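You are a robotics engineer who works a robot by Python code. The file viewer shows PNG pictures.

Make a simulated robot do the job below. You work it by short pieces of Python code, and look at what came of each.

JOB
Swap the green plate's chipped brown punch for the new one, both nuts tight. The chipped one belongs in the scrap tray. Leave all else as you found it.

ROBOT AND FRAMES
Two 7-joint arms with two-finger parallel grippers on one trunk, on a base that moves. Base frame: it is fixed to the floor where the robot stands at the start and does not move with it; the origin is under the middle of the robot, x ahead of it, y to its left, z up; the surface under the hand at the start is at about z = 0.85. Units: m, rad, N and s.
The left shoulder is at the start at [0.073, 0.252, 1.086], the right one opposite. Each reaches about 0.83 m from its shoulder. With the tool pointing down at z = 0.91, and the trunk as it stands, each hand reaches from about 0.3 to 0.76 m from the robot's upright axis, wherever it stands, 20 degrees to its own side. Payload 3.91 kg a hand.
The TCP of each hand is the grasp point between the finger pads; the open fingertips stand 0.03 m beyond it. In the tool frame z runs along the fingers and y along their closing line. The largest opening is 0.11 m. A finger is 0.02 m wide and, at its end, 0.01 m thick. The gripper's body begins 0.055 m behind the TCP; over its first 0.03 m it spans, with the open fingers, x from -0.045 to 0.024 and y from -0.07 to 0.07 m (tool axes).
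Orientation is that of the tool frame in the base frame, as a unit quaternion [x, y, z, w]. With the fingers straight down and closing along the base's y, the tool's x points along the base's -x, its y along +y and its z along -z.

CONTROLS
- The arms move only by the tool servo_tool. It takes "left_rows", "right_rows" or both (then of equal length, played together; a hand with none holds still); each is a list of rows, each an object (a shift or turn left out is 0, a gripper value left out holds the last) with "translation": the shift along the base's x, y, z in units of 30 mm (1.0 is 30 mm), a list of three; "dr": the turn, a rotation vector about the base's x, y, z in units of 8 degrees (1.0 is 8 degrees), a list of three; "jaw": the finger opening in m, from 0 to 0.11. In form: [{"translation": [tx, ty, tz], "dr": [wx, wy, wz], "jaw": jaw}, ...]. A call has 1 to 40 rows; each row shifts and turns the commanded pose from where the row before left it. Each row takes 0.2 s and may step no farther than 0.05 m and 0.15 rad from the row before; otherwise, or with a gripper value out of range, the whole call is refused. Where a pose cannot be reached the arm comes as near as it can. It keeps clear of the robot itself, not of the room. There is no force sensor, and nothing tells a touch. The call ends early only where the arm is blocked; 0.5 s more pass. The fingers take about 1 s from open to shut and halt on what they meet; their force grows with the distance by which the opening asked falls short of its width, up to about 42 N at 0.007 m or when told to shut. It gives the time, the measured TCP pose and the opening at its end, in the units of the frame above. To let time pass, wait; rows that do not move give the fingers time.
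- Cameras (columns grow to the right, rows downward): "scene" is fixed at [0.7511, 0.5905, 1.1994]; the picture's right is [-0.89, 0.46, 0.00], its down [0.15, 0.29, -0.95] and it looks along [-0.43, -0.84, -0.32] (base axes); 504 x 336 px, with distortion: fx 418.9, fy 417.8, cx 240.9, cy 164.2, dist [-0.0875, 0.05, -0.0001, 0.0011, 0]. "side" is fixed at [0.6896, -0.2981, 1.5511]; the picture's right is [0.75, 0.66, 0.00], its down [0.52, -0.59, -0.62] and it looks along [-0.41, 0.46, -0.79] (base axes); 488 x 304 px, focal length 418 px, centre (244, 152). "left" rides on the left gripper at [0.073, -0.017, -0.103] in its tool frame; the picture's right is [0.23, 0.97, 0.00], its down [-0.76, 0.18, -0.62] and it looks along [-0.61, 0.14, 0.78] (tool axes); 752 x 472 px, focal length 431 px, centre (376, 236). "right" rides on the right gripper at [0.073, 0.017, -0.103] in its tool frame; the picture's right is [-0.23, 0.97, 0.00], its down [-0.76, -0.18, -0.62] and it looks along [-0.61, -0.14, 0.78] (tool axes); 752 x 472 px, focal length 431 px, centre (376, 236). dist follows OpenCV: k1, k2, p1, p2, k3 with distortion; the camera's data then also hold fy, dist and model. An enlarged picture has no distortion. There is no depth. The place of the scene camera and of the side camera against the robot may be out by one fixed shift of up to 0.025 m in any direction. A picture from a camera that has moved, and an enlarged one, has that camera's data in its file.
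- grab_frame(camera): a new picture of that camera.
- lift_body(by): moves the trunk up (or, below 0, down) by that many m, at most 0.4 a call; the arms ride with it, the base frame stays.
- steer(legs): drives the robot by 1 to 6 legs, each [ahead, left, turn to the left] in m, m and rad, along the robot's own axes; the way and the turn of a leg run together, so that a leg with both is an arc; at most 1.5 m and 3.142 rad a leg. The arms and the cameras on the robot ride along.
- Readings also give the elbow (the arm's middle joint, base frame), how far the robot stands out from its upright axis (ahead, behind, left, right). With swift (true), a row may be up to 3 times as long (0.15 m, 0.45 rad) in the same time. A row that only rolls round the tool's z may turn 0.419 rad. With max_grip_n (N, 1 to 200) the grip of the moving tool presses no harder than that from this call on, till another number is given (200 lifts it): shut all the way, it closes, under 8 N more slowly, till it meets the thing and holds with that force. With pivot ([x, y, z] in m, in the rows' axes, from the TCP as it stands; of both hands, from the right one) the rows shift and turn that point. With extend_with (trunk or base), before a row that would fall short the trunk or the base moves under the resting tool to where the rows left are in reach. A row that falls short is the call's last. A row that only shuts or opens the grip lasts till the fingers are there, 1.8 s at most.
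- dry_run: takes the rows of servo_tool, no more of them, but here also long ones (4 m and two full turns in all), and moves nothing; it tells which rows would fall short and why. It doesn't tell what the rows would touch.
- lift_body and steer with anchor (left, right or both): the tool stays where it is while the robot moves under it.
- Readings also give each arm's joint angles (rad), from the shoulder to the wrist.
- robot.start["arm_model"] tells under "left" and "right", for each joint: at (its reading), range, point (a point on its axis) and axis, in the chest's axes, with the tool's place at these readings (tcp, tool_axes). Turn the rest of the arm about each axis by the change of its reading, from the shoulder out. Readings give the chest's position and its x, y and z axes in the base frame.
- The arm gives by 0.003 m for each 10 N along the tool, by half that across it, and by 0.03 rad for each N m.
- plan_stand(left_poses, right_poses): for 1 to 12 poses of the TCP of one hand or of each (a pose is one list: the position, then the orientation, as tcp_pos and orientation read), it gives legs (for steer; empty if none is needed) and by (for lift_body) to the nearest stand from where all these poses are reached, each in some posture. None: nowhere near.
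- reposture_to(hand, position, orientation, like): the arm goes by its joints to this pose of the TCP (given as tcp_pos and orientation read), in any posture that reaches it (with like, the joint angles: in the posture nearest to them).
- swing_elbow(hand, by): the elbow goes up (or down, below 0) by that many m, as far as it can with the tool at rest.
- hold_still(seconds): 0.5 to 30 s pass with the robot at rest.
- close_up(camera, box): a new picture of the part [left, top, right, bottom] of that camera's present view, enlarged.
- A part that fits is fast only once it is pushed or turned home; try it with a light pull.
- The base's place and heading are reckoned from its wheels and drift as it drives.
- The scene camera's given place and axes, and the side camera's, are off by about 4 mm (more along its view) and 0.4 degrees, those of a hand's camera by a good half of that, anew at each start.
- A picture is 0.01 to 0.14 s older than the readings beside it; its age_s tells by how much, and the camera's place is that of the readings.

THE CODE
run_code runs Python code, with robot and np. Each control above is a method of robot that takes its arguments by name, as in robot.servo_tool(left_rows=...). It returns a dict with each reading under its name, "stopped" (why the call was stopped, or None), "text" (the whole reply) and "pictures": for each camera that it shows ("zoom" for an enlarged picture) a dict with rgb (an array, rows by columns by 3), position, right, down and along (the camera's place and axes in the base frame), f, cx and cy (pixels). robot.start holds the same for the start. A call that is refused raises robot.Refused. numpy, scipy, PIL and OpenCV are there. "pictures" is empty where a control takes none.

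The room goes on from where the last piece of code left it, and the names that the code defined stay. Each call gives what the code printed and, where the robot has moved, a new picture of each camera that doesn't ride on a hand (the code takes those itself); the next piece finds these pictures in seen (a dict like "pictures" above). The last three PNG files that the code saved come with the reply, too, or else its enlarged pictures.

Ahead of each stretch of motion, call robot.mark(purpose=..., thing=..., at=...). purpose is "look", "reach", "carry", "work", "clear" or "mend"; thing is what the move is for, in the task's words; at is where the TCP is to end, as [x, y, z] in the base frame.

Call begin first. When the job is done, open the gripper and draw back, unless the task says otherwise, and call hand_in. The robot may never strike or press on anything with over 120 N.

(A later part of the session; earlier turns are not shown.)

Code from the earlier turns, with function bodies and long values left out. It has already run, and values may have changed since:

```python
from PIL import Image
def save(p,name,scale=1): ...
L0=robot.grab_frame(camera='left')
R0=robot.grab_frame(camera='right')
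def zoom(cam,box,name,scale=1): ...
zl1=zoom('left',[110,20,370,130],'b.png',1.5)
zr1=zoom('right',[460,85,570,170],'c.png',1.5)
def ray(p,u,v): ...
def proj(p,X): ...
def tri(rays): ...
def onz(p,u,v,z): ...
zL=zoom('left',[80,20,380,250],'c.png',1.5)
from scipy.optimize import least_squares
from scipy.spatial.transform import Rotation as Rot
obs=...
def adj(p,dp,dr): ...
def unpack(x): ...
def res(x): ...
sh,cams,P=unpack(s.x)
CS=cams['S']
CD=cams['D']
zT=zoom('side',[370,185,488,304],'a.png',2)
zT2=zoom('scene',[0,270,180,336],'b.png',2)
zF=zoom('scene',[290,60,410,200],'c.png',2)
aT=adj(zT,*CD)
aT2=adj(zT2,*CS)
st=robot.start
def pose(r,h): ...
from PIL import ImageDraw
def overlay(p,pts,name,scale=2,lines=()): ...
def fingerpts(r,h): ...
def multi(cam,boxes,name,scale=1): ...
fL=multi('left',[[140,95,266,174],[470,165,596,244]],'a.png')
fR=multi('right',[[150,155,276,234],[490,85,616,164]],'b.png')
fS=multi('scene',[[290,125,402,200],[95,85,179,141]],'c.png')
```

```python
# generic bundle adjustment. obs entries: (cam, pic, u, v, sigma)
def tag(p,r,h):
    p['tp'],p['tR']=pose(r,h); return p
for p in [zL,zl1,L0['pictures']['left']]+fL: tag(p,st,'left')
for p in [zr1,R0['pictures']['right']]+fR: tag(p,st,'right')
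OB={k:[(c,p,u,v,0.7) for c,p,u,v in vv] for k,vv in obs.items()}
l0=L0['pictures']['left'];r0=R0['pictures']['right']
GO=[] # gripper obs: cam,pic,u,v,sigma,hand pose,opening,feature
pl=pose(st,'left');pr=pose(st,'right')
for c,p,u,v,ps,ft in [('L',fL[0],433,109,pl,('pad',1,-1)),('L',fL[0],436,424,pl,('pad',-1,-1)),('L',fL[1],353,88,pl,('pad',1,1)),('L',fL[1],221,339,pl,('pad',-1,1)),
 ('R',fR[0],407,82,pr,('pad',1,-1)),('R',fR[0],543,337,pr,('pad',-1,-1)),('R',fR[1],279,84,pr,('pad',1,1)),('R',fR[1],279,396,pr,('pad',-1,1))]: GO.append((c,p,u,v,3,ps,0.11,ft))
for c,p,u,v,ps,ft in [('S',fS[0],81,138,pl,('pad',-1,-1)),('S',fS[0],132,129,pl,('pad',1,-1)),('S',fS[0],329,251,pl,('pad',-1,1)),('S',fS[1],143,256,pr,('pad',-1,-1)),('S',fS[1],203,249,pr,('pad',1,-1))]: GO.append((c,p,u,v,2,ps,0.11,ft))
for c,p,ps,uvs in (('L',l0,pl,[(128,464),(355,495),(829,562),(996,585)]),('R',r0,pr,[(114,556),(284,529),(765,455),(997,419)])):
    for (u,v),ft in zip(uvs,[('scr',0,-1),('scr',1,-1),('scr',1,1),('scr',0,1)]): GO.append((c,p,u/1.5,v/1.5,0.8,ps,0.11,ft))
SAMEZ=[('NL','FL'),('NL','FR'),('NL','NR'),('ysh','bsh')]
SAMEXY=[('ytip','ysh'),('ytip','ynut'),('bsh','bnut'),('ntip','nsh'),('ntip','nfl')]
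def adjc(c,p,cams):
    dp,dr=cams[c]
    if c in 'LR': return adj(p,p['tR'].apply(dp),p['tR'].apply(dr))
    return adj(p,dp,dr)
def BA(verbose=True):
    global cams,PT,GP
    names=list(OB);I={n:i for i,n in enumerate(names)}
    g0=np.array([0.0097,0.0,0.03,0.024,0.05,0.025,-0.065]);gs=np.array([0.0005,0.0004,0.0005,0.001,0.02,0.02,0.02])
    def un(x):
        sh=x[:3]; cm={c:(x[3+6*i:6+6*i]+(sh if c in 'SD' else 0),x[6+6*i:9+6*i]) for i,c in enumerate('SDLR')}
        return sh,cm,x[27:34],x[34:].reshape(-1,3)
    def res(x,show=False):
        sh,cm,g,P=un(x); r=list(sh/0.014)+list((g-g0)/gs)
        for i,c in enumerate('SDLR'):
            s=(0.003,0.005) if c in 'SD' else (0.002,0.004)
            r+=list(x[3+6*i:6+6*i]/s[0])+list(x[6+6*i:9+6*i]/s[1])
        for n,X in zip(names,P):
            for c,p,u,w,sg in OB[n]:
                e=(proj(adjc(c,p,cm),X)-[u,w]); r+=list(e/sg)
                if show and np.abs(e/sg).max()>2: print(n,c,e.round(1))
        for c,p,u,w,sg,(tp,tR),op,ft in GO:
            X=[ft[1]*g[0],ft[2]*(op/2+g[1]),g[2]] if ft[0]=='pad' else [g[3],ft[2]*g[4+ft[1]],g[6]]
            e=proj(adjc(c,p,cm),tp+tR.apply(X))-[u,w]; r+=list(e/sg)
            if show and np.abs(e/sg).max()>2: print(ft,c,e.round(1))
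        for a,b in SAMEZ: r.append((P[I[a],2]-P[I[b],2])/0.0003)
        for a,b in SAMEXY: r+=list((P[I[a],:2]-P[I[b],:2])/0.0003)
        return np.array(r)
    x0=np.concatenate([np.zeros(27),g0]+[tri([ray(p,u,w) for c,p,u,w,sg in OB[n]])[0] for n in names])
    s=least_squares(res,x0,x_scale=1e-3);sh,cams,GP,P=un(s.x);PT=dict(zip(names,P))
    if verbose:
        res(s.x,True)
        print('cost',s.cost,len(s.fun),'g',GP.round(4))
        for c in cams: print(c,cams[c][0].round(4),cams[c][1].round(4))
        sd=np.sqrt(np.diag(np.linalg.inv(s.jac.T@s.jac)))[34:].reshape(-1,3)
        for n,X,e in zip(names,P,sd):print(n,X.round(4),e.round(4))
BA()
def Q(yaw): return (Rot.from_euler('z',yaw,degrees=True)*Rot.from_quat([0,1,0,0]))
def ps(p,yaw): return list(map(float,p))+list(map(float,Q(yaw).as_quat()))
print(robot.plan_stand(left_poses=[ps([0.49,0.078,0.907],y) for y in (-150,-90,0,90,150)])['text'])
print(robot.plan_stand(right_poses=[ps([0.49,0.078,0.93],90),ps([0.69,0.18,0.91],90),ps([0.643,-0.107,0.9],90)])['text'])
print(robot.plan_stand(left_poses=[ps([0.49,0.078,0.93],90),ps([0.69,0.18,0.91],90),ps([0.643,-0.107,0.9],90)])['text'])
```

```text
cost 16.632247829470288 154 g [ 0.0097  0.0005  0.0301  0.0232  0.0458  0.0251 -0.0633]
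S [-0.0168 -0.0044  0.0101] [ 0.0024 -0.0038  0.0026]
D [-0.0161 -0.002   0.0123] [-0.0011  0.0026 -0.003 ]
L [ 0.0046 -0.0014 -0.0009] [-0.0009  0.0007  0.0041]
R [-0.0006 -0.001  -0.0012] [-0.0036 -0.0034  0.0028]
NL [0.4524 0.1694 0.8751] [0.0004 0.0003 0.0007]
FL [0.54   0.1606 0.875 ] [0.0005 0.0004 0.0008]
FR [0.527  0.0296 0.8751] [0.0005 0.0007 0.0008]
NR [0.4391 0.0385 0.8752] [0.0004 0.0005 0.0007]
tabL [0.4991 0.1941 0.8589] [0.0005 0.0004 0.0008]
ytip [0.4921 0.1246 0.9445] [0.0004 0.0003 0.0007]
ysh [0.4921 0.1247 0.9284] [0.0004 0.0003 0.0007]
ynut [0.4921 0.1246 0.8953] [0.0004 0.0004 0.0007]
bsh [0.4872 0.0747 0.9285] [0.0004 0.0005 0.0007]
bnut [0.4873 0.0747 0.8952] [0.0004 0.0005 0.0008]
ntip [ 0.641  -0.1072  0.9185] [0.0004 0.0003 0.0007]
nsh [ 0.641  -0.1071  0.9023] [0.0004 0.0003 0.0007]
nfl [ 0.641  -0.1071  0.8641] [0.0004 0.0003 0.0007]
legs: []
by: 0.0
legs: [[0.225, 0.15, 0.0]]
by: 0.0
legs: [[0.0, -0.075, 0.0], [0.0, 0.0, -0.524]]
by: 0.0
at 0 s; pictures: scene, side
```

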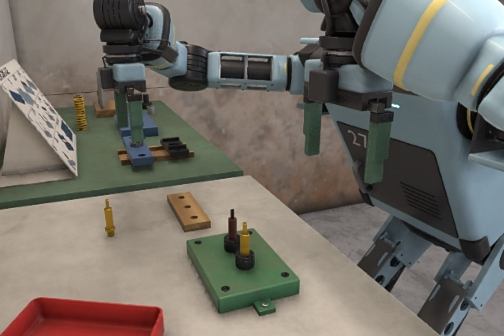

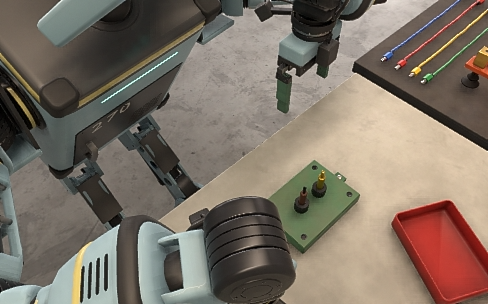

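```python
AM=st['arm_model']
def fk(h,q,r=None):
    r=r or st; m=AM[h]
    R=np.eye(3);t=np.zeros(3);pts=[]
    for qi,q0,p,a in zip(q,m['at'],m['point'],m['axis']):
        p=np.array(p);a=np.array(a)/np.linalg.norm(a)
        pts.append(R@p+t)
        Ri=Rot.from_rotvec(a*(qi-q0)).as_matrix()
        t=R@(p-Ri@p)+t;R=R@Ri
    C=np.array(r['chest axes']).T;c=np.array(r['chest position'])
    return c+C@(R@np.array(m['tcp'])+t), Rot.from_matrix(C@R@np.array(m['tool_axes']).T), [c+C@p for p in pts]
print(fk('left',st['left_joint angles'])[0],fk('left',st['left_joint angles'])[1].as_quat(),fk('left',st['left_joint angles'])[2][3])
def ik(h,p,R,q0,w=0.003):
    rg=np.array(AM[h]['range']);q0=np.clip(q0,rg[:,0]+1e-3,rg[:,1]-1e-3)
    def f(q):
        a,b,_=fk(h,q);return np.concatenate([(a-p)*5,(b*R.inv()).as_rotvec(),w*(q-q0)])
    s=least_squares(f,q0,bounds=(rg[:,0],rg[:,1]));return s.x,np.abs(s.fun[:6]).max()
for z in (0.99,0.9075):
    q,e=ik('left',np.array([0.487,0.075,z]),Q(0),np.array(st['left_joint angles']));print(z,q.round(2),e,fk('left',q)[2][3])
def row(dp=(0,0,0),dr=(0,0,0),jaw=None):
    d={'translation':[float(x)/0.03 for x in dp],'dr':[float(x)/8 for x in dr]}
    if jaw is not None:d['jaw']=float(jaw)
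    return d
pL=np.array(st['left_tcp_pos']);B=np.array([0.4872,0.0747])
d=np.array([*B,0.99])-pL
for y0 in (-240,-270):
  rows=[row(d/3,(0,0,y0/3))]*3+[row((0,0,-0.0825))]+[row(dr=(0,0,20))]*17
  print(y0,robot.dry_run(left_rows=rows)['text'])
```

```text
[0.38824307 0.19001244 1.06162527] [-5.56933979e-04  9.99999591e-01  1.80814872e-04  6.89465306e-04] [0.3335594  0.45958469 1.11152367]
0.99 [ 2.09  0.4  -1.26  1.74  1.6  -1.87  1.34] 4.967020790225263e-06 [0.39140108 0.35374969 1.08802325]
0.9075 [ 1.95  0.42 -1.35  1.78  1.47 -1.76  1.33] 4.3270859748090196e-06 [0.38596956 0.36177422 1.04408045]
-240 every row is in reach
-270 left hand would fall short: row 3, 4, 5 (row 3: joint 6, 7 at its end (1 is at the shoulder); short by 0.012 m and 0.332 rad; another posture of the arm reaches the last pose; with extend_with the robot looks for a place from which the rows are in reach)
at 0 s; pictures: scene, side
```

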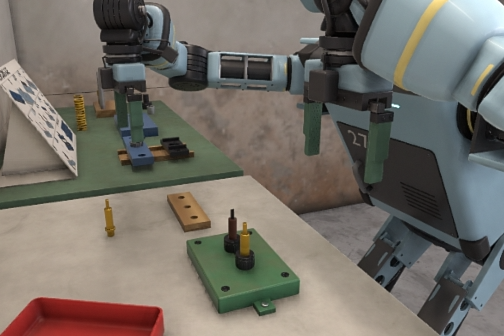

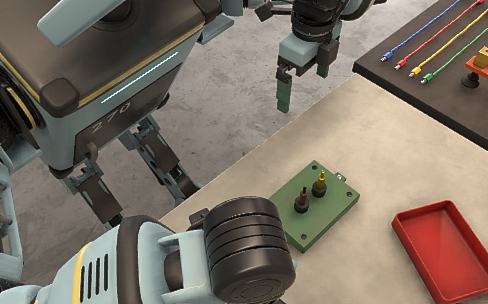

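```python
def QT(yaw,tilt): return Rot.from_euler('z',yaw,degrees=True)*Rot.from_euler('y',-tilt,degrees=True)*Rot.from_quat([0,1,0,0])
def longrows(p0,R0,wps):
    rows=[]
    for p,R in wps:
        p=np.array(p,float);rows.append(row(p-p0,(R*R0.inv()).as_rotvec(degrees=True)));p0,R0=p,R
    return rows
print(QT(35,30).apply([0,0,1]))
for tilt in (0,15,20,25,30):
  for T in ([0.69,0.18,0.92],):
    wps=[([*B,0.99],Q(35)),([*B,0.93],Q(35)),([*B,1.0],Q(35)),(np.array(T)+[0,0,0.06],QT(35,tilt)),(T,QT(35,tilt)),(np.array(T)+[-0.03,-0.02,0.08],QT(35,tilt)),([0.641,-0.107,0.97],Q(35)),([0.641,-0.107,0.91],Q(35))]
    # the left hand stays where it is in this test
    print(tilt,robot.dry_run(right_rows=longrows(*pr,wps),left_rows=[row((0,0.12,0))]+[row()]*7)['text'])
```

```text
[ 0.40957602  0.28678822 -0.8660254 ]
0 right hand would fall short: row 4, 5, 6, 7 (row 4: the arm would meet the robot's body; short by 0.159 m and 0.0 rad; another posture of the arm reaches the last pose; with extend_with the robot looks for a place from which the rows are in reach)
15 right hand would fall short: row 4, 5, 6, 7 (row 4: the arm would meet the robot's body; short by 0.136 m and 0.157 rad; another posture of the arm reaches the last pose; with extend_with the robot looks for a place from which the rows are in reach)
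20 right hand would fall short: row 4, 5, 6, 7 (row 4: the arm would meet the robot's body; short by 0.124 m and 0.192 rad; another posture of the arm reaches the last pose; with extend_with the robot looks for a place from which the rows are in reach)
25 right hand would fall short: row 4, 5, 6, 7 (row 4: the arm would meet the robot's body; short by 0.11 m and 0.209 rad; another posture of the arm reaches the last pose; with extend_with the robot looks for a place from which the rows are in reach)
30 right hand would fall short: row 4, 5, 6 (row 4: the arm would meet the robot's body; short by 0.094 m and 0.209 rad; another posture of the arm reaches the last pose; with extend_with the robot looks for a place from which the rows are in reach)
at 0 s; pictures: scene, side
```

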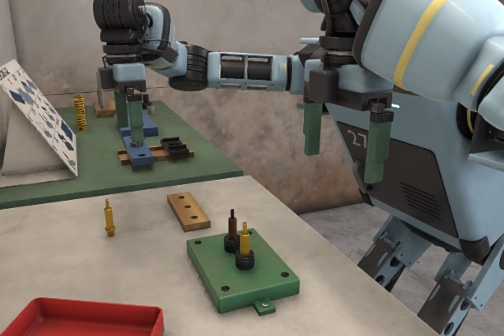

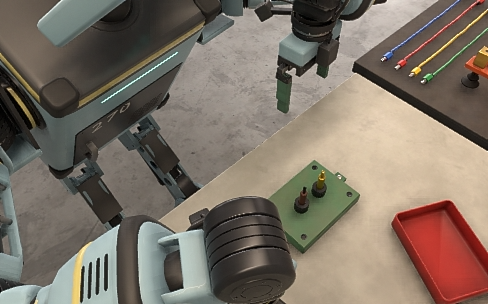

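```python
N=np.array([0.641,-0.1071])
for yaw in (-35,0):
 for tilt in (0,20,30,40):
    wps=[([*B,0.99],QT(yaw,tilt)),([*B,0.93],QT(yaw,tilt)),([*B,1.0],QT(yaw,tilt)),([0.70,0.18,0.98],QT(0,tilt)),([0.70,0.18,0.91],QT(0,tilt)),([0.69,0.16,0.98],QT(0,tilt)),([*N,0.97],QT(yaw,tilt)),([*N,0.90],QT(yaw,tilt))]
    print(yaw,tilt,robot.dry_run(left_rows=longrows(*pl,wps),right_rows=[row((-0.15,-0.2,0))]+[row()]*7)['text'])
for tilt in (35,45,55):
  for T in ([0.68,0.17,0.92],[0.75,0.125,0.92]):
    wps=[([*B,0.99],QT(35,tilt)),([*B,0.93],QT(35,tilt)),([*B,1.0],QT(35,tilt)),(np.array(T)+[0,0,0.04],QT(45,tilt)),(T,QT(45,tilt))]
    print(tilt,T,robot.dry_run(right_rows=longrows(*pr,wps),left_rows=[row((0,0.2,0))]+[row()]*4)['text'])
```

```text
-35 0 left hand would fall short: row 7, 8 (row 7: the arm would meet the robot's body; short by 0.128 m and 0.297 rad; no clear posture reaches the last pose from here; it does with the base 0.071 m ahead and -0.071 to the left; it does with the tool turned by [-0.297, -0.436, 0.0] rad about the base axes; with extend_with the robot looks for a place from which the rows are in reach)
-35 20 every row is in reach
-35 30 every row is in reach
-35 40 every row is in reach
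0 0 left hand would fall short: row 7, 8 (row 7: the arm would meet the robot's body; short by 0.128 m and 0.0 rad; no clear posture reaches the last pose from here; it does with the base 0.071 m ahead and -0.071 to the left; it does with the tool turned by [-0.367, -0.367, 0.0] rad about the base axes; with extend_with the robot looks for a place from which the rows are in reach)
0 20 left hand would fall short: row 7, 8 (row 7: the arm would meet the robot's body; short by 0.011 m and 0.0 rad; no clear posture reaches the last pose from here; it does with the base 0.1 m ahead and 0.0 to the left; it does with the tool turned by [-0.244, 0.0, -0.087] rad about the base axes; with extend_with the robot looks for a place from which the rows are in reach)
0 30 every row is in reach
0 40 every row is in reach
35 [0.68, 0.17, 0.92] right hand would fall short: row 4, 5 (row 4: the arm would meet the robot's body; short by 0.012 m and 0.017 rad; no clear posture reaches the last pose from here; it does with the base 0.1 m ahead and 0.0 to the left; it does with the tool turned by [0.367, -0.367, 0.0] rad about the base axes; with extend_with the robot looks for a place from which the rows are in reach)
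35 [0.75, 0.125, 0.92] right hand would fall short: row 4, 5 (row 4: joint 7 at its end (1 is at the shoulder); short by 0.053 m and 0.035 rad; no clear posture reaches the last pose from here; it does with the base 0.1 m ahead and 0.0 to the left; with extend_with the robot looks for a place from which the rows are in reach)
45 [0.68, 0.17, 0.92] every row is in reach
45 [0.75, 0.125, 0.92] right hand would fall short: row 4, 5 (row 4: joint 7 at its end (1 is at the shoulder); short by 0.028 m and 0.017 rad; no clear posture reaches the last pose from here; it does with the base 0.1 m ahead and 0.0 to the left; with extend_with the robot looks for a place from which the rows are in reach)
55 [0.68, 0.17, 0.92] every row is in reach
55 [0.75, 0.125, 0.92] right hand would fall short: row 4, 5 (row 4: joint 7 at its end (1 is at the shoulder); short by 0.009 m and 0.0 rad; another posture of the arm reaches the last pose; with extend_with the robot looks for a place from which the rows are in reach)
at 0 s; pictures: scene, side
```

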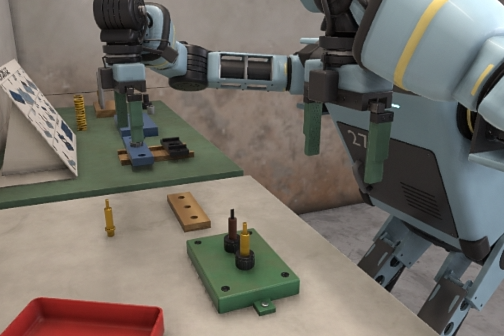

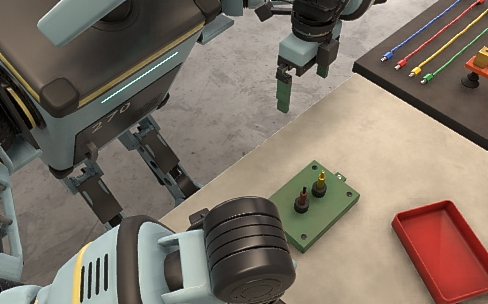

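```python
for z in (0.99,0.9075):
    q,e=ik('right',np.array([*B,z]),Q(0),np.array(st['right_joint angles']));print(z,q.round(2),e,fk('right',q)[2][3])
WL=np.array([0.41,0.29,1.02]);RW=QT(-35,22)
d=np.array([*B,0.99])-pr[0]
for y0 in (-220,-240,-260):
  rows=[row(d/3,(0,0,y0/3))]*3+[row((0,0,-0.0825))]+[row(dr=(0,0,20))]*17
  print(y0,robot.dry_run(right_rows=rows,left_rows=longrows(*pl,[(WL,RW)])+[row()]*20)['text'])
```

```text
0.99 [ 2.07 -0.05 -1.23  1.36 -1.68  1.9  -1.76] 4.305956320258182e-06 [ 0.40421907 -0.20707455  1.08491254]
0.9075 [ 1.93 -0.03 -1.31  1.4  -1.8   1.8  -1.76] 4.242376925371096e-06 [ 0.40116281 -0.21494581  1.0340573 ]
-220 right hand would fall short: row 19, 20, 21 (row 19: joint 7 at its end (1 is at the shoulder); short by 0.003 m and 0.122 rad; another posture of the arm reaches the last pose; with extend_with the robot looks for a place from which the rows are in reach)
-240 right hand would fall short: row 20, 21 (row 20: joint 7 at its end (1 is at the shoulder); short by 0.001 m and 0.122 rad; another posture of the arm reaches the last pose; with extend_with the robot looks for a place from which the rows are in reach)
-260 right hand would fall short: row 21 (row 21: joint 7 at its end (1 is at the shoulder); short by 0.001 m and 0.122 rad; another posture of the arm reaches the last pose; with extend_with the robot looks for a place from which the rows are in reach)
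at 0 s; pictures: scene, side
```

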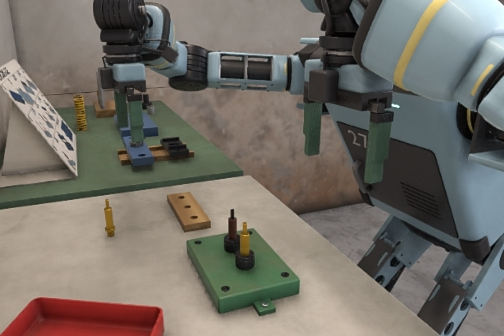

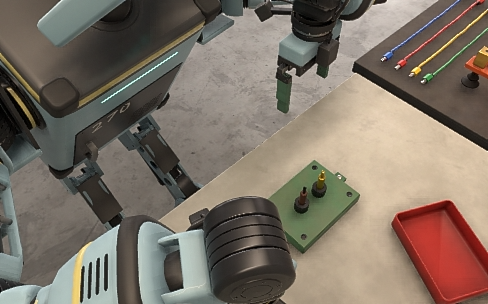

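```python
# commanded state per hand: x,y,z,yaw,tilt,jaw
CMD={'left':np.array([*st['left_tcp_pos'],0,0,0.11]),'right':np.array([*st['right_tcp_pos'],0,0,0.11])}
last=st
def prof(n,ramp=3):
    v=np.array([min(1,(i+1)/(ramp+1),(n-i)/(ramp+1)) for i in range(n)]);return np.cumsum(v)/v.sum()
def path(h,wps,vmax=0.03,wmax=8.2,ramp=2,smooth=True,n=None):
    P=np.array([CMD[h]]+[np.array(w,float) for w in wps])
    seg=[max(np.linalg.norm(b[:3]-a[:3])/vmax,np.hypot(b[3]-a[3],b[4]-a[4])/wmax,1e-6) for a,b in zip(P,P[1:])]
    S=np.concatenate([[0],np.cumsum(seg)])
    if n is None:
        n=max(1,int(np.ceil(S[-1])))
        while np.diff(np.concatenate([[0],prof(n,ramp)])).max()*S[-1]>1.0: n+=1
    s=prof(n,ramp)*S[-1]
    W=np.array([np.interp(s,S,P[:,k]) for k in range(6)]).T
    if smooth and len(wps)>1 and n>3:
        E=np.vstack([P[0],W]);W[:-1]=0.25*E[:-2]+0.5*E[1:-1]+0.25*E[2:]
    return W
def torows(h,W):
    a=CMD[h];rows=[]
    for b in W:
        dr=(QT(b[3],b[4])*QT(a[3],a[4]).inv()).as_rotvec(degrees=True)
        rows.append(row(b[:3]-a[:3],dr,b[5] if abs(b[5]-a[5])>1e-9 else None));a=b
    return rows
def show(r):
    for h in('left','right'):
        p,R=pose(r,h);c=CMD[h]
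        print(h,p,'err mm',((p-c[:3])*1e3).round(1),'deg',(R*QT(c[3],c[4]).inv()).as_rotvec(degrees=True).round(2),'open',r[h+'_opening'],'q',r[h+'_joint angles'])
    print('t',r['time'],'stopped',r['stopped'],'chest',r['chest position'],r['robot x, y, heading'])
def go(left=None,right=None,dry=False,quiet=False,**kw):
    global last
    Ws={h:np.array(W,float) for h,W in(('left',left),('right',right)) if W is not None}
    n=max(len(W) for W in Ws.values())
    Ws={h:np.vstack([W]+[W[-1:]]*(n-len(W))) for h,W in Ws.items()}
    a={h+'_rows':torows(h,W) for h,W in Ws.items()}
    if dry: print(n,robot.dry_run(**a)['text']);return
    r=robot.servo_tool(**a,**kw);last=r
    for h,W in Ws.items(): CMD[h]=W[-1].copy()
    if not quiet or r['stopped']: show(r)
    return r
def pic(cam,box=None):
    p=(robot.grab_frame(camera=cam)['pictures'][cam] if box is None else robot.close_up(camera=cam,box=[int(round(b)) for b in box])['pictures']['zoom'])
    if cam in('left','right'): tag(p,last,cam)
    p['c']={'left':'L','right':'R','scene':'S','side':'D'}[cam];return p
def A(p): return adjc(p['c'],p,cams)
Wr=path('right',[[*B,0.985,-250,0,0.042]],wmax=8.4,ramp=1)
Wl=path('left',[[*WL,-35,22,0.028]],vmax=0.02,wmax=5)
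print(len(Wr),len(Wl))
go(left=Wl,right=Wr,dry=True)
robot.mark(purpose='reach',thing='nut of the chipped brown punch',at=[*B,0.985])
r=go(left=Wl,right=Wr)
r1=pic('right');l1=pic('left');save(r1,'a.png',1.5);save(l1,'b.png',1.5)
```

```text
31 11
31 every row is in reach
left [0.4097 0.2921 1.0213] err mm [-0.3  2.1  1.3] deg [ 0.13 -0.02  0.18] open 0.0278 q [2.096, 1.326, -1.141, 2.321, 1.703, -1.527, 0.412]
right [0.4894 0.0773 0.9846] err mm [ 2.2  2.6 -0.4] deg [-0.19  0.13  0.11] open 0.0416 q [2.478, -0.03, -1.78, 1.351, -1.157, 1.452, 2.534]
t 7.0 stopped None chest [0.0561, -0.0003, 1.0956] [0.0016, -0.0011, 0.002]
at 7 s; pictures: scene, side, a.png, b.png
```

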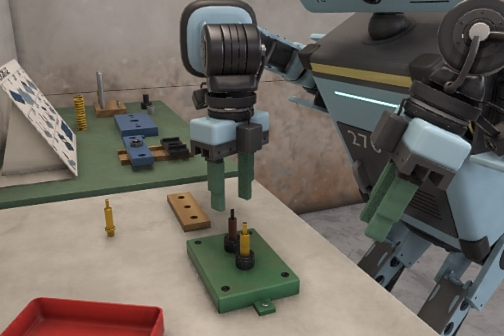

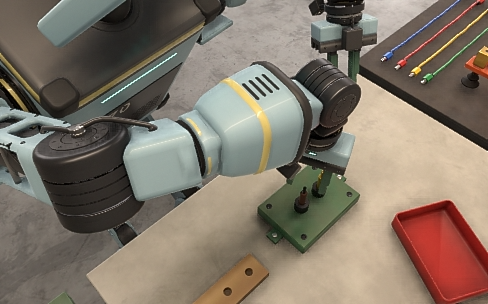

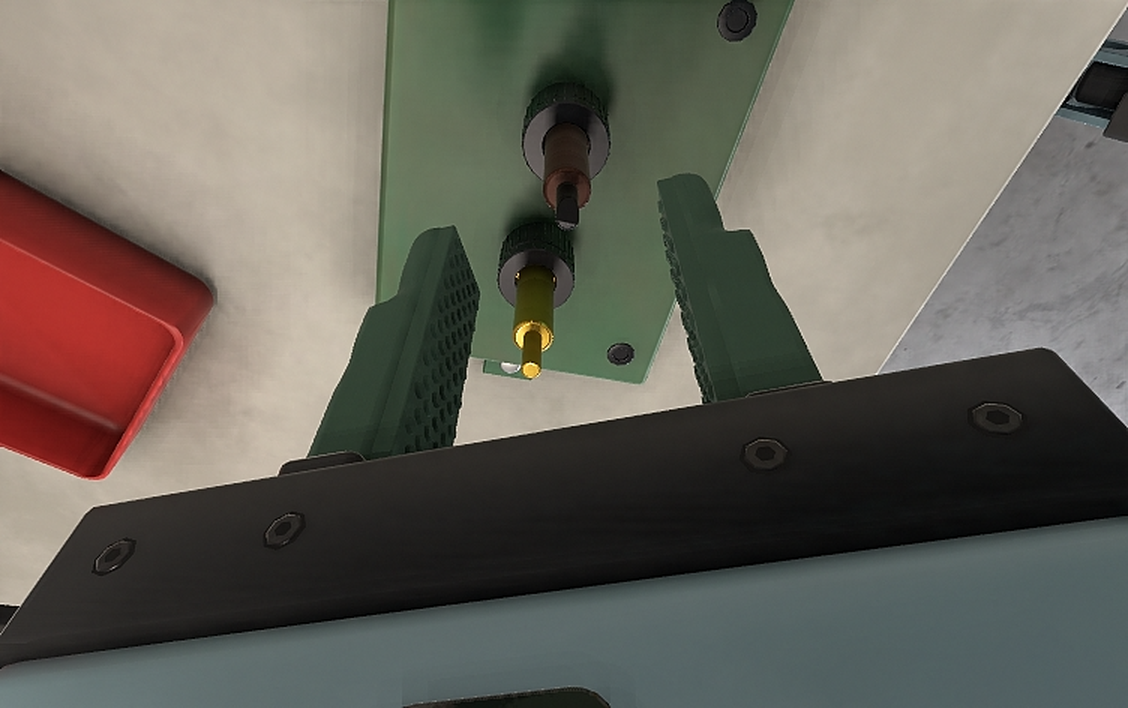

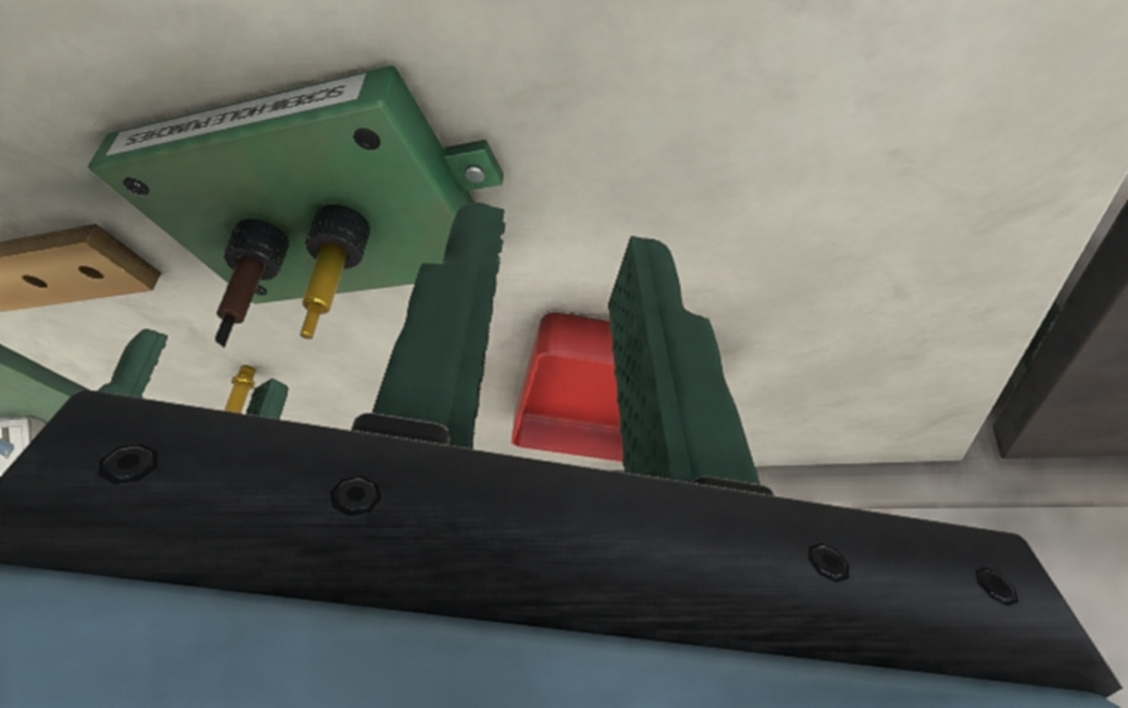

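```python
g=robot.grab_frame(camera='right');print(g.keys())
def campose(p,h):
    # tool pose implied by the camera data of a hand picture
    p0=st0pic[h];C0=np.array([p0['right'],p0['down'],p0['along']]).T;C=np.array([p['right'],p['down'],p['along']]).T
    tp,tR=pose(st,h);R=Rot.from_matrix(C)*Rot.from_matrix(C0).inv()*tR
    return np.array(p['position'])-R.apply(tR.inv().apply(np.array(p0['position'])-tp)),R
st0pic={'left':l0,'right':r0}
for h in('left','right'):
    p,R=campose(pic(h),h);print(h,p.round(4),R.as_quat().round(4),last[h+'_orientation'])
r1a=pic('right',[290,0,520,265]);save(r1a,'a.png',2)
l1a=pic('left',[50,35,350,290]);save(l1a,'b.png',2)
s1a=pic('scene',[190,160,290,280]);save(s1a,'c.png',3)
```

```text
dict_keys(['stopped', 'text', 'taken', 'pictures'])
left [0.4102 0.2916 1.0201] [ 0.2941  0.937  -0.0556  0.1801] [0.294, 0.937, -0.056, 0.182]
right [0.4891 0.077  0.984 ] [-8.197e-01  5.728e-01  6.000e-04 -2.800e-03] [0.82, -0.573, 0.0, 0.002]
at 7 s; pictures: a.png, b.png, c.png
```

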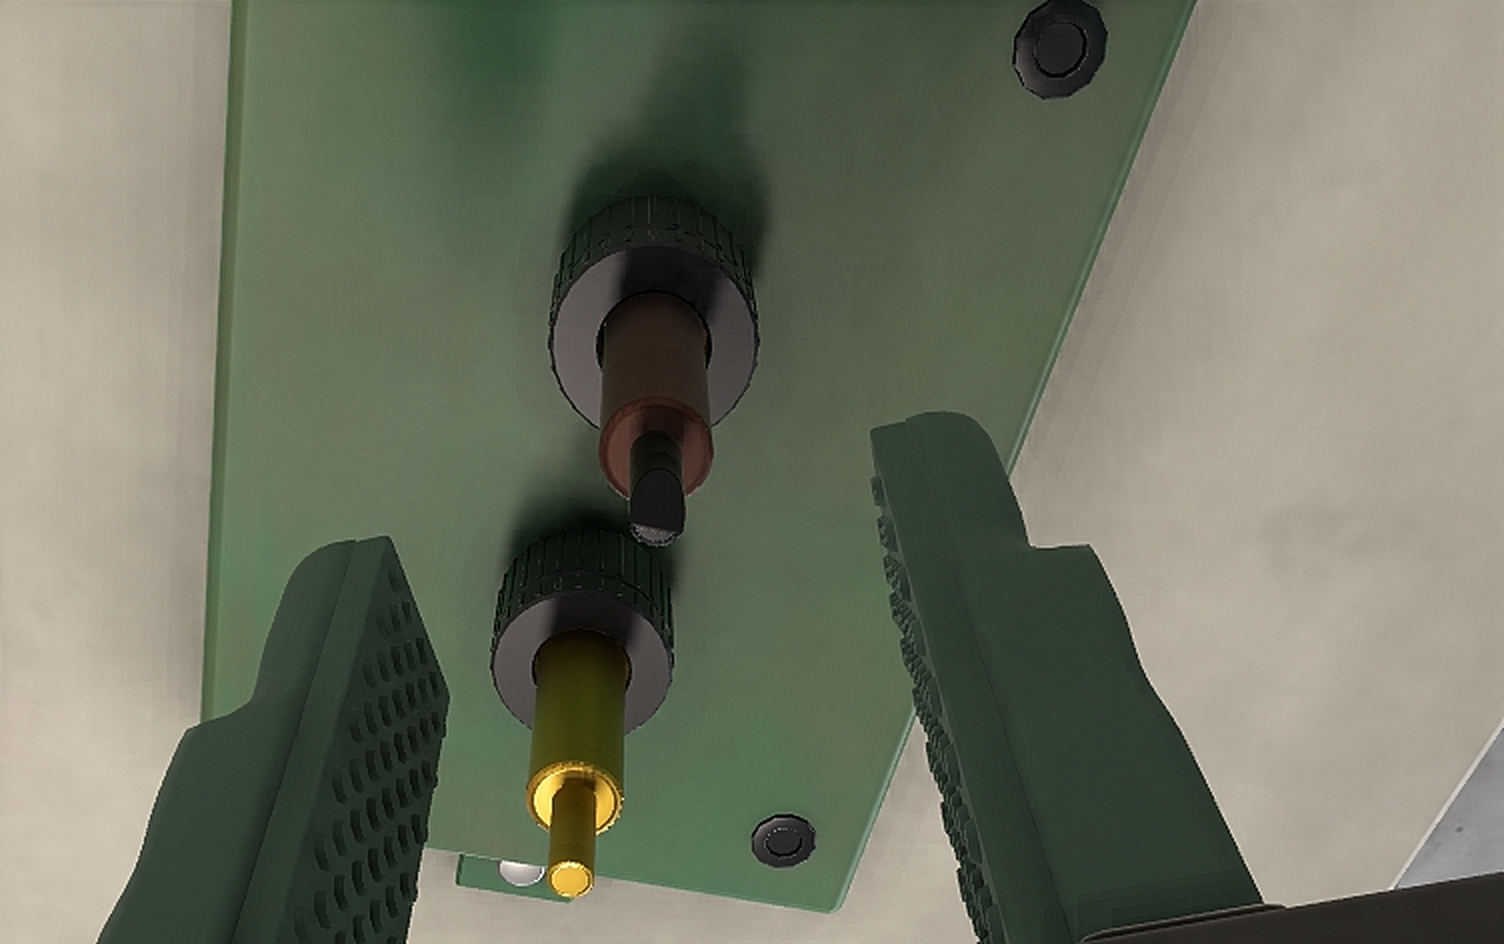

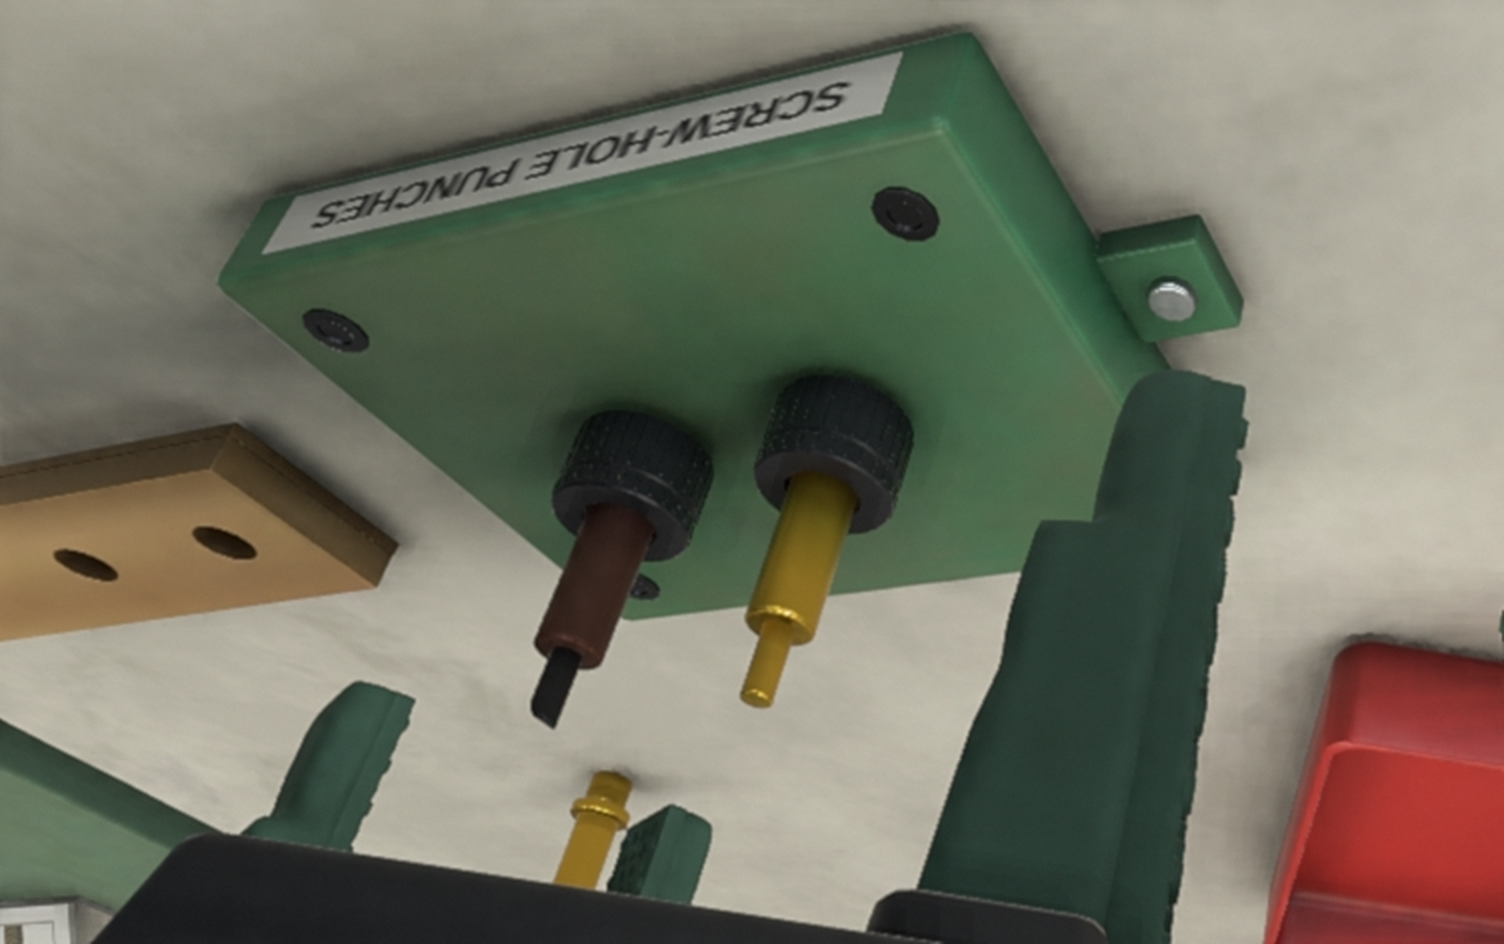

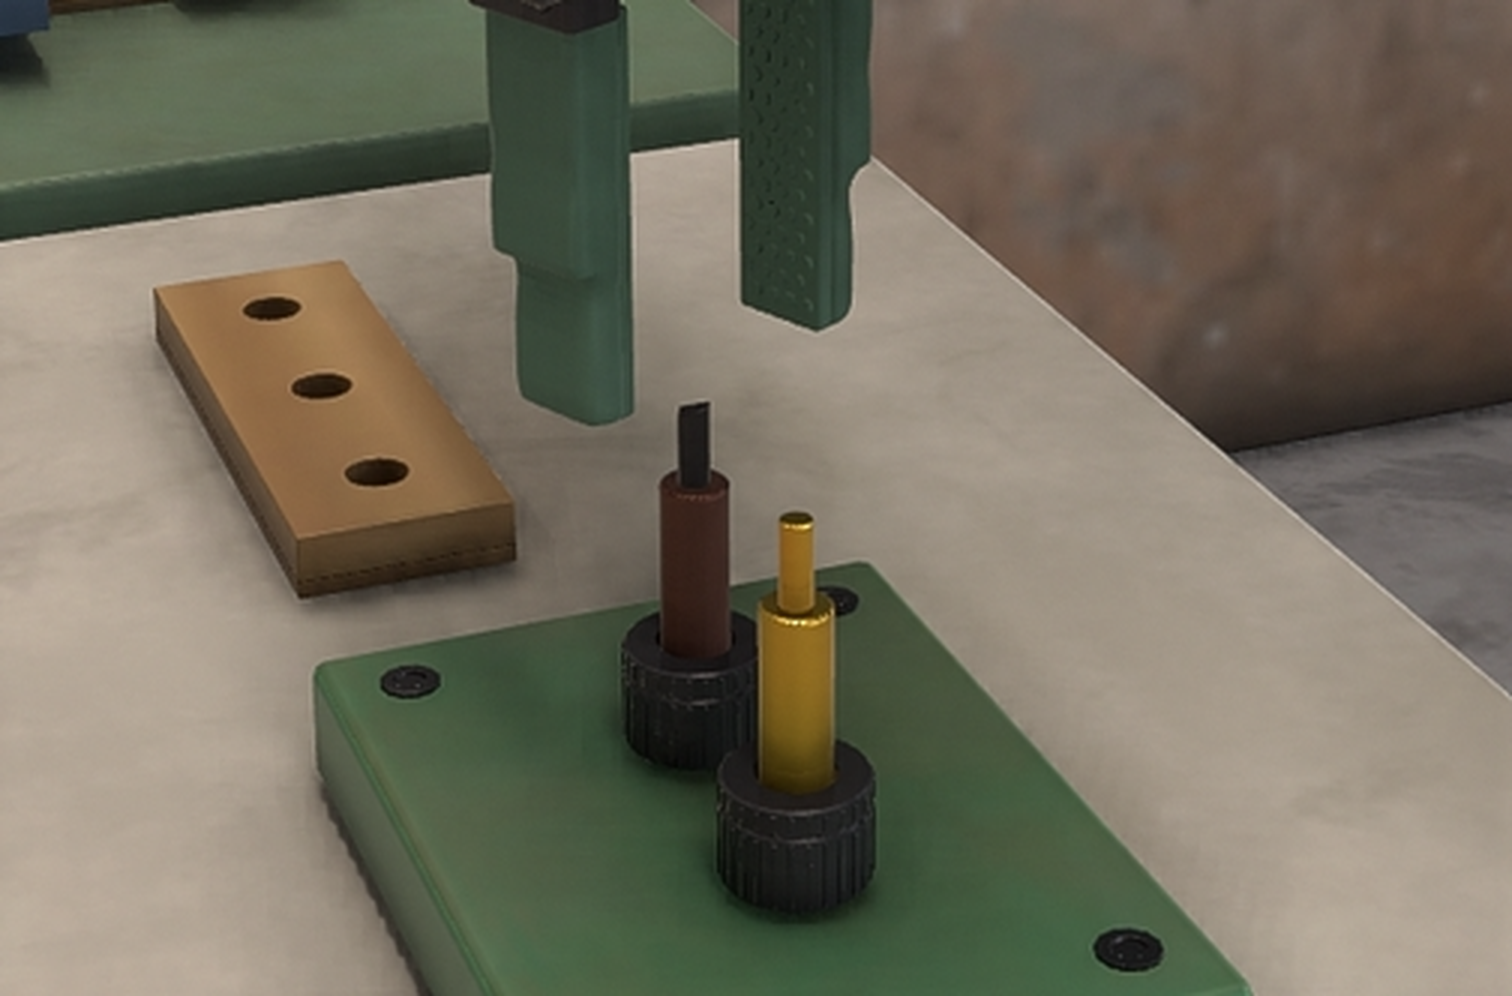

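```python
def pic(cam,box=None):
    p=(robot.grab_frame(camera=cam)['pictures'][cam] if box is None else robot.close_up(camera=cam,box=[int(round(b)) for b in box])['pictures']['zoom'])
    if cam in('left','right'): p['tp'],p['tR']=campose(p,cam)
    p['c']={'left':'L','right':'R','scene':'S','side':'D'}[cam];return p
for p,h in((r1a,'right'),(l1a,'left')): p['tp'],p['tR']=campose(p,h)
def add(p,sc,d,sg=1.0):
    for k,(u,v) in d.items(): OB.setdefault(k,[]).append((p['c'],p,u/sc,v/sc,sg))
add(r1a,2,dict(bnut=(654,344),bsh=(656,452),ynut=(581,667),ysh=(575,798),ytip=(571,878),NL=(783,840),NR=(1060,47)),1.2)
add(l1a,2,dict(NL=(905,213),NR=(335,330),tabL=(1171,301),ytip=(757,697),ysh=(779,623),bsh=(568,647)),1.2)
for u,v,ft in((741,302,('pad',1,1)),(817,331,('pad',-1,1)),(634,415,('pad',-1,-1))): GO.append(('S',s1a,u/3,v/3,1,(r1a['tp'],r1a['tR']),0.0418,ft))
BA()
def circ(c,r,z=None,n=48):
    t=np.linspace(0,2*np.pi,n+1);z=c[2] if z is None else z
    return np.c_[c[0]+r*np.cos(t),c[1]+r*np.sin(t),np.full(n+1,z)]
def nutlines(c,zt,r=0.0135,H=0.018): return [circ(c,r,zt),circ(c,r,zt-H),circ(c,0.0072,zt)]
Ls=nutlines(PT['bnut'],PT['bnut'][2])+nutlines(PT['ynut'],PT['ynut'][2])
r1b=pic('right',[320,40,420,215]);overlay(A(r1b),[],'a.png',2,Ls)
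s1b=pic('scene',[215,225,265,275]);overlay(A(s1b),[],'b.png',2,Ls)
```

```text
bsh L [1.  2.7]
('pad', -1, -1) L [-3.1 -6.9]
('pad', 1, 1) S [-2.7  1.6]
('pad', -1, 1) S [-2.1  1.6]
('pad', -1, -1) S [ 3.1 -1. ]
cost 53.338467068623686 186 g [ 0.0097  0.0008  0.0311  0.0224  0.0469  0.0257 -0.062 ]
S [-0.0168 -0.0035  0.0087] [ 0.0022 -0.0034  0.0035]
D [-0.0157 -0.0015  0.0106] [ 0.0001  0.002  -0.0017]
L [ 0.005  -0.0024 -0.0003] [-0.0048 -0.0007 -0.0007]
R [-0.0003 -0.0005 -0.0008] [-0.0019 -0.0041  0.0041]
NL [0.4526 0.1702 0.8741] [0.0002 0.0002 0.0005]
FL [0.5405 0.1617 0.8741] [0.0003 0.0003 0.0005]
FR [0.5275 0.0305 0.8742] [0.0004 0.0005 0.0005]
NR [0.4398 0.0392 0.8742] [0.0002 0.0003 0.0005]
tabL [0.4994 0.1951 0.8579] [0.0003 0.0003 0.0006]
ytip [0.4925 0.1253 0.9434] [0.0002 0.0002 0.0005]
ysh [0.4925 0.1254 0.9272] [0.0002 0.0002 0.0005]
ynut [0.4925 0.1255 0.8943] [0.0002 0.0002 0.0005]
bsh [0.4876 0.0756 0.9272] [0.0002 0.0002 0.0005]
bnut [0.4877 0.0757 0.8942] [0.0002 0.0002 0.0006]
ntip [ 0.6414 -0.1069  0.9171] [0.0002 0.0003 0.0005]
nsh [ 0.6414 -0.1069  0.9009] [0.0003 0.0003 0.0005]
nfl [ 0.6415 -0.107   0.8626] [0.0003 0.0003 0.0006]
at 7 s; pictures: a.png, b.png
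```

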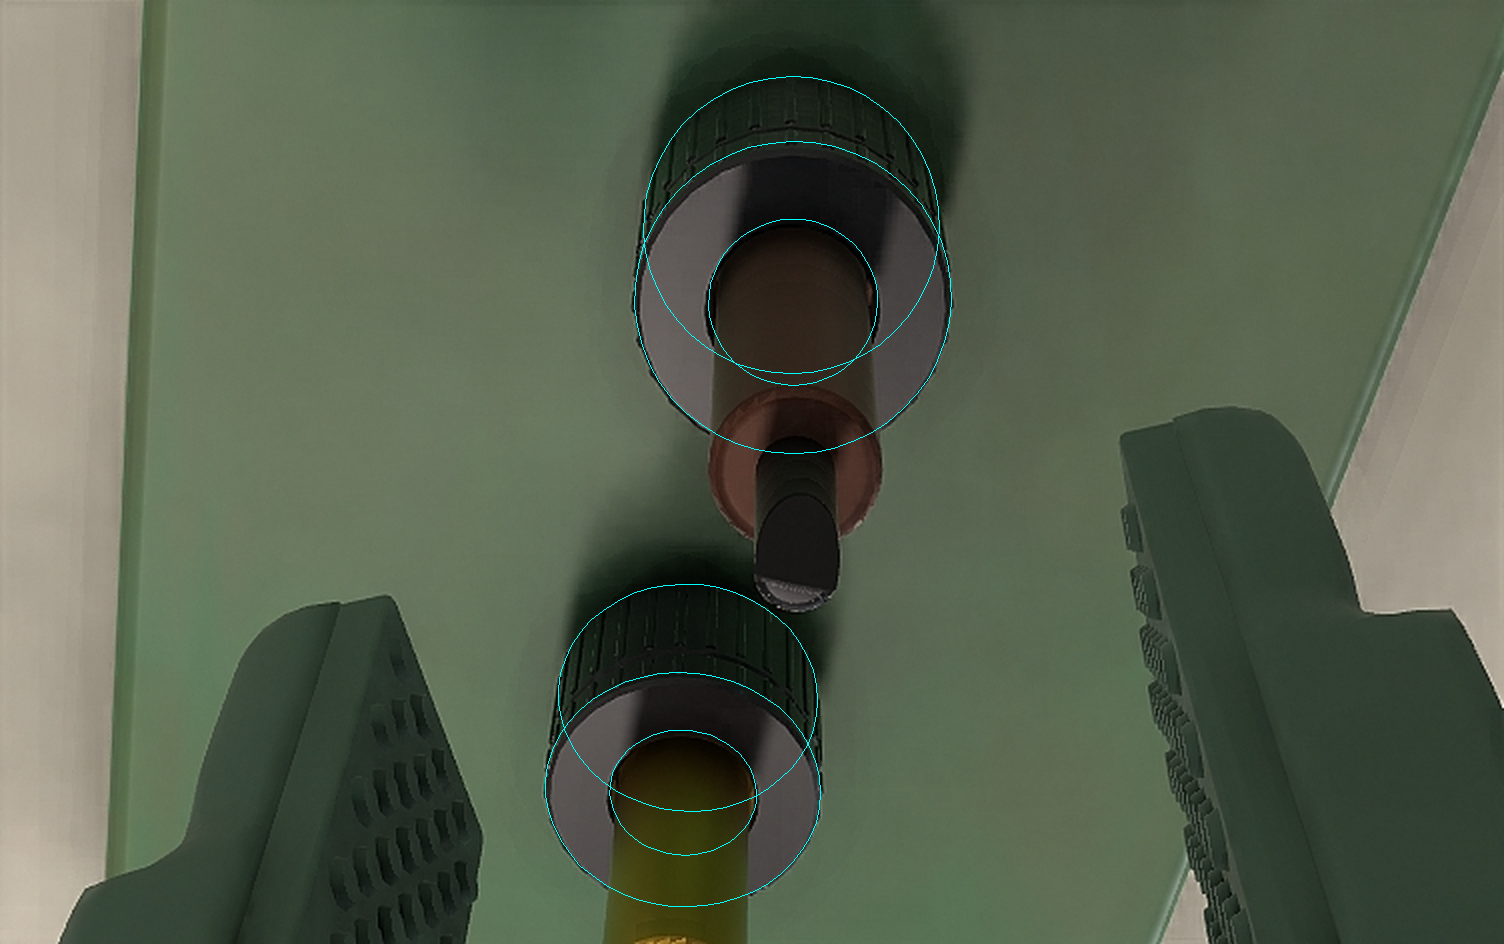

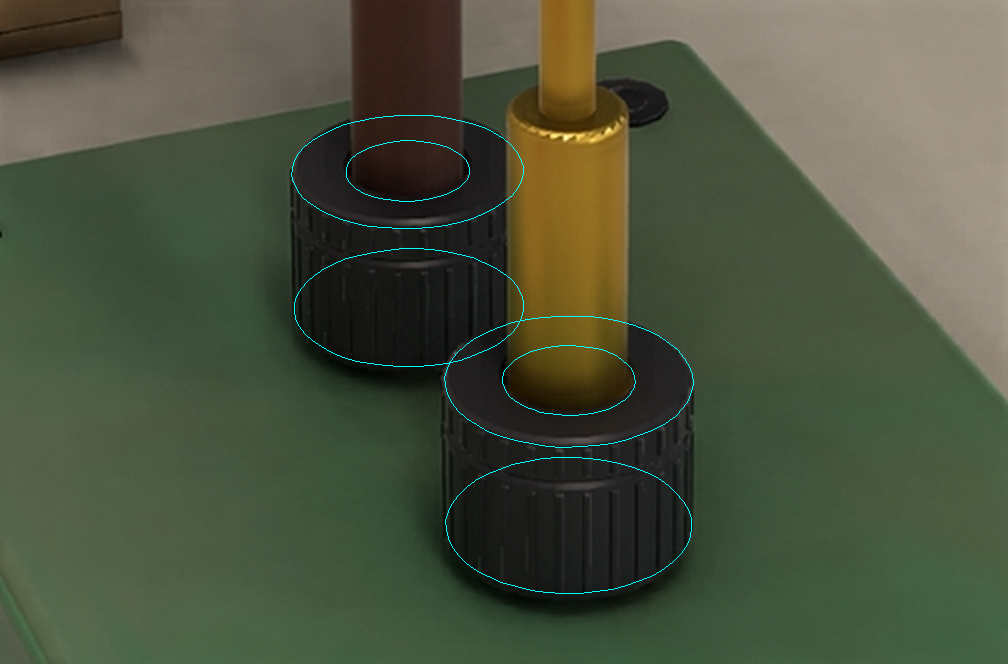

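```python
B=np.array([0.4877,0.0757]);Y=np.array([0.4925,0.1254])
OFF={'right':np.array([0.0019,0.0023,-0.0007]),'left':np.array([0.0,0.0018,0.0005])}  # measured minus commanded
def tgt(h,p,yaw,tilt,jaw): return [*(np.array(p)-OFF[h]),yaw,tilt,jaw]
robot.mark(purpose='reach',thing='nut of the chipped brown punch',at=[*B,0.908])
r=go(right=path('right',[tgt('right',[*B,0.908],-250,0,0.038)],vmax=0.018))
r2=pic('right');print(r2['tp'].round(4),(r2['tR']*Q(-250).inv()).as_rotvec(degrees=True).round(2))
Ls=nutlines(PT['bnut'],PT['bnut'][2])+nutlines(PT['ynut'],PT['ynut'][2])
r2a=pic('right',[260,90,500,330]);overlay(A(r2a),fingerpts(r,'right'),'a.png',2,Ls)
s2a=pic('scene',[190,190,290,280]);save(s2a,'b.png',2)
l2a=pic('left',[100,110,280,260]);save(l2a,'c.png',1.5)
```

```text
left [0.4097 0.292  1.0212] err mm [-0.3  2.   1.2] deg [ 0.13 -0.02  0.18] open 0.0278 q [2.096, 1.326, -1.141, 2.321, 1.703, -1.527, 0.41]
right [0.4866 0.0748 0.9074] err mm [ 0.8  1.4 -1.3] deg [ 0.03 -0.16  0.36] open 0.0384 q [2.368, -0.031, -1.864, 1.407, -1.253, 1.326, 2.576]
t 8.9 stopped None chest [0.056, -0.0003, 1.0956] [0.0016, -0.0011, 0.002]
[0.4866 0.0755 0.9059] [0.09 0.24 0.21]
at 9 s; pictures: scene, side, a.png, b.png, c.png
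```

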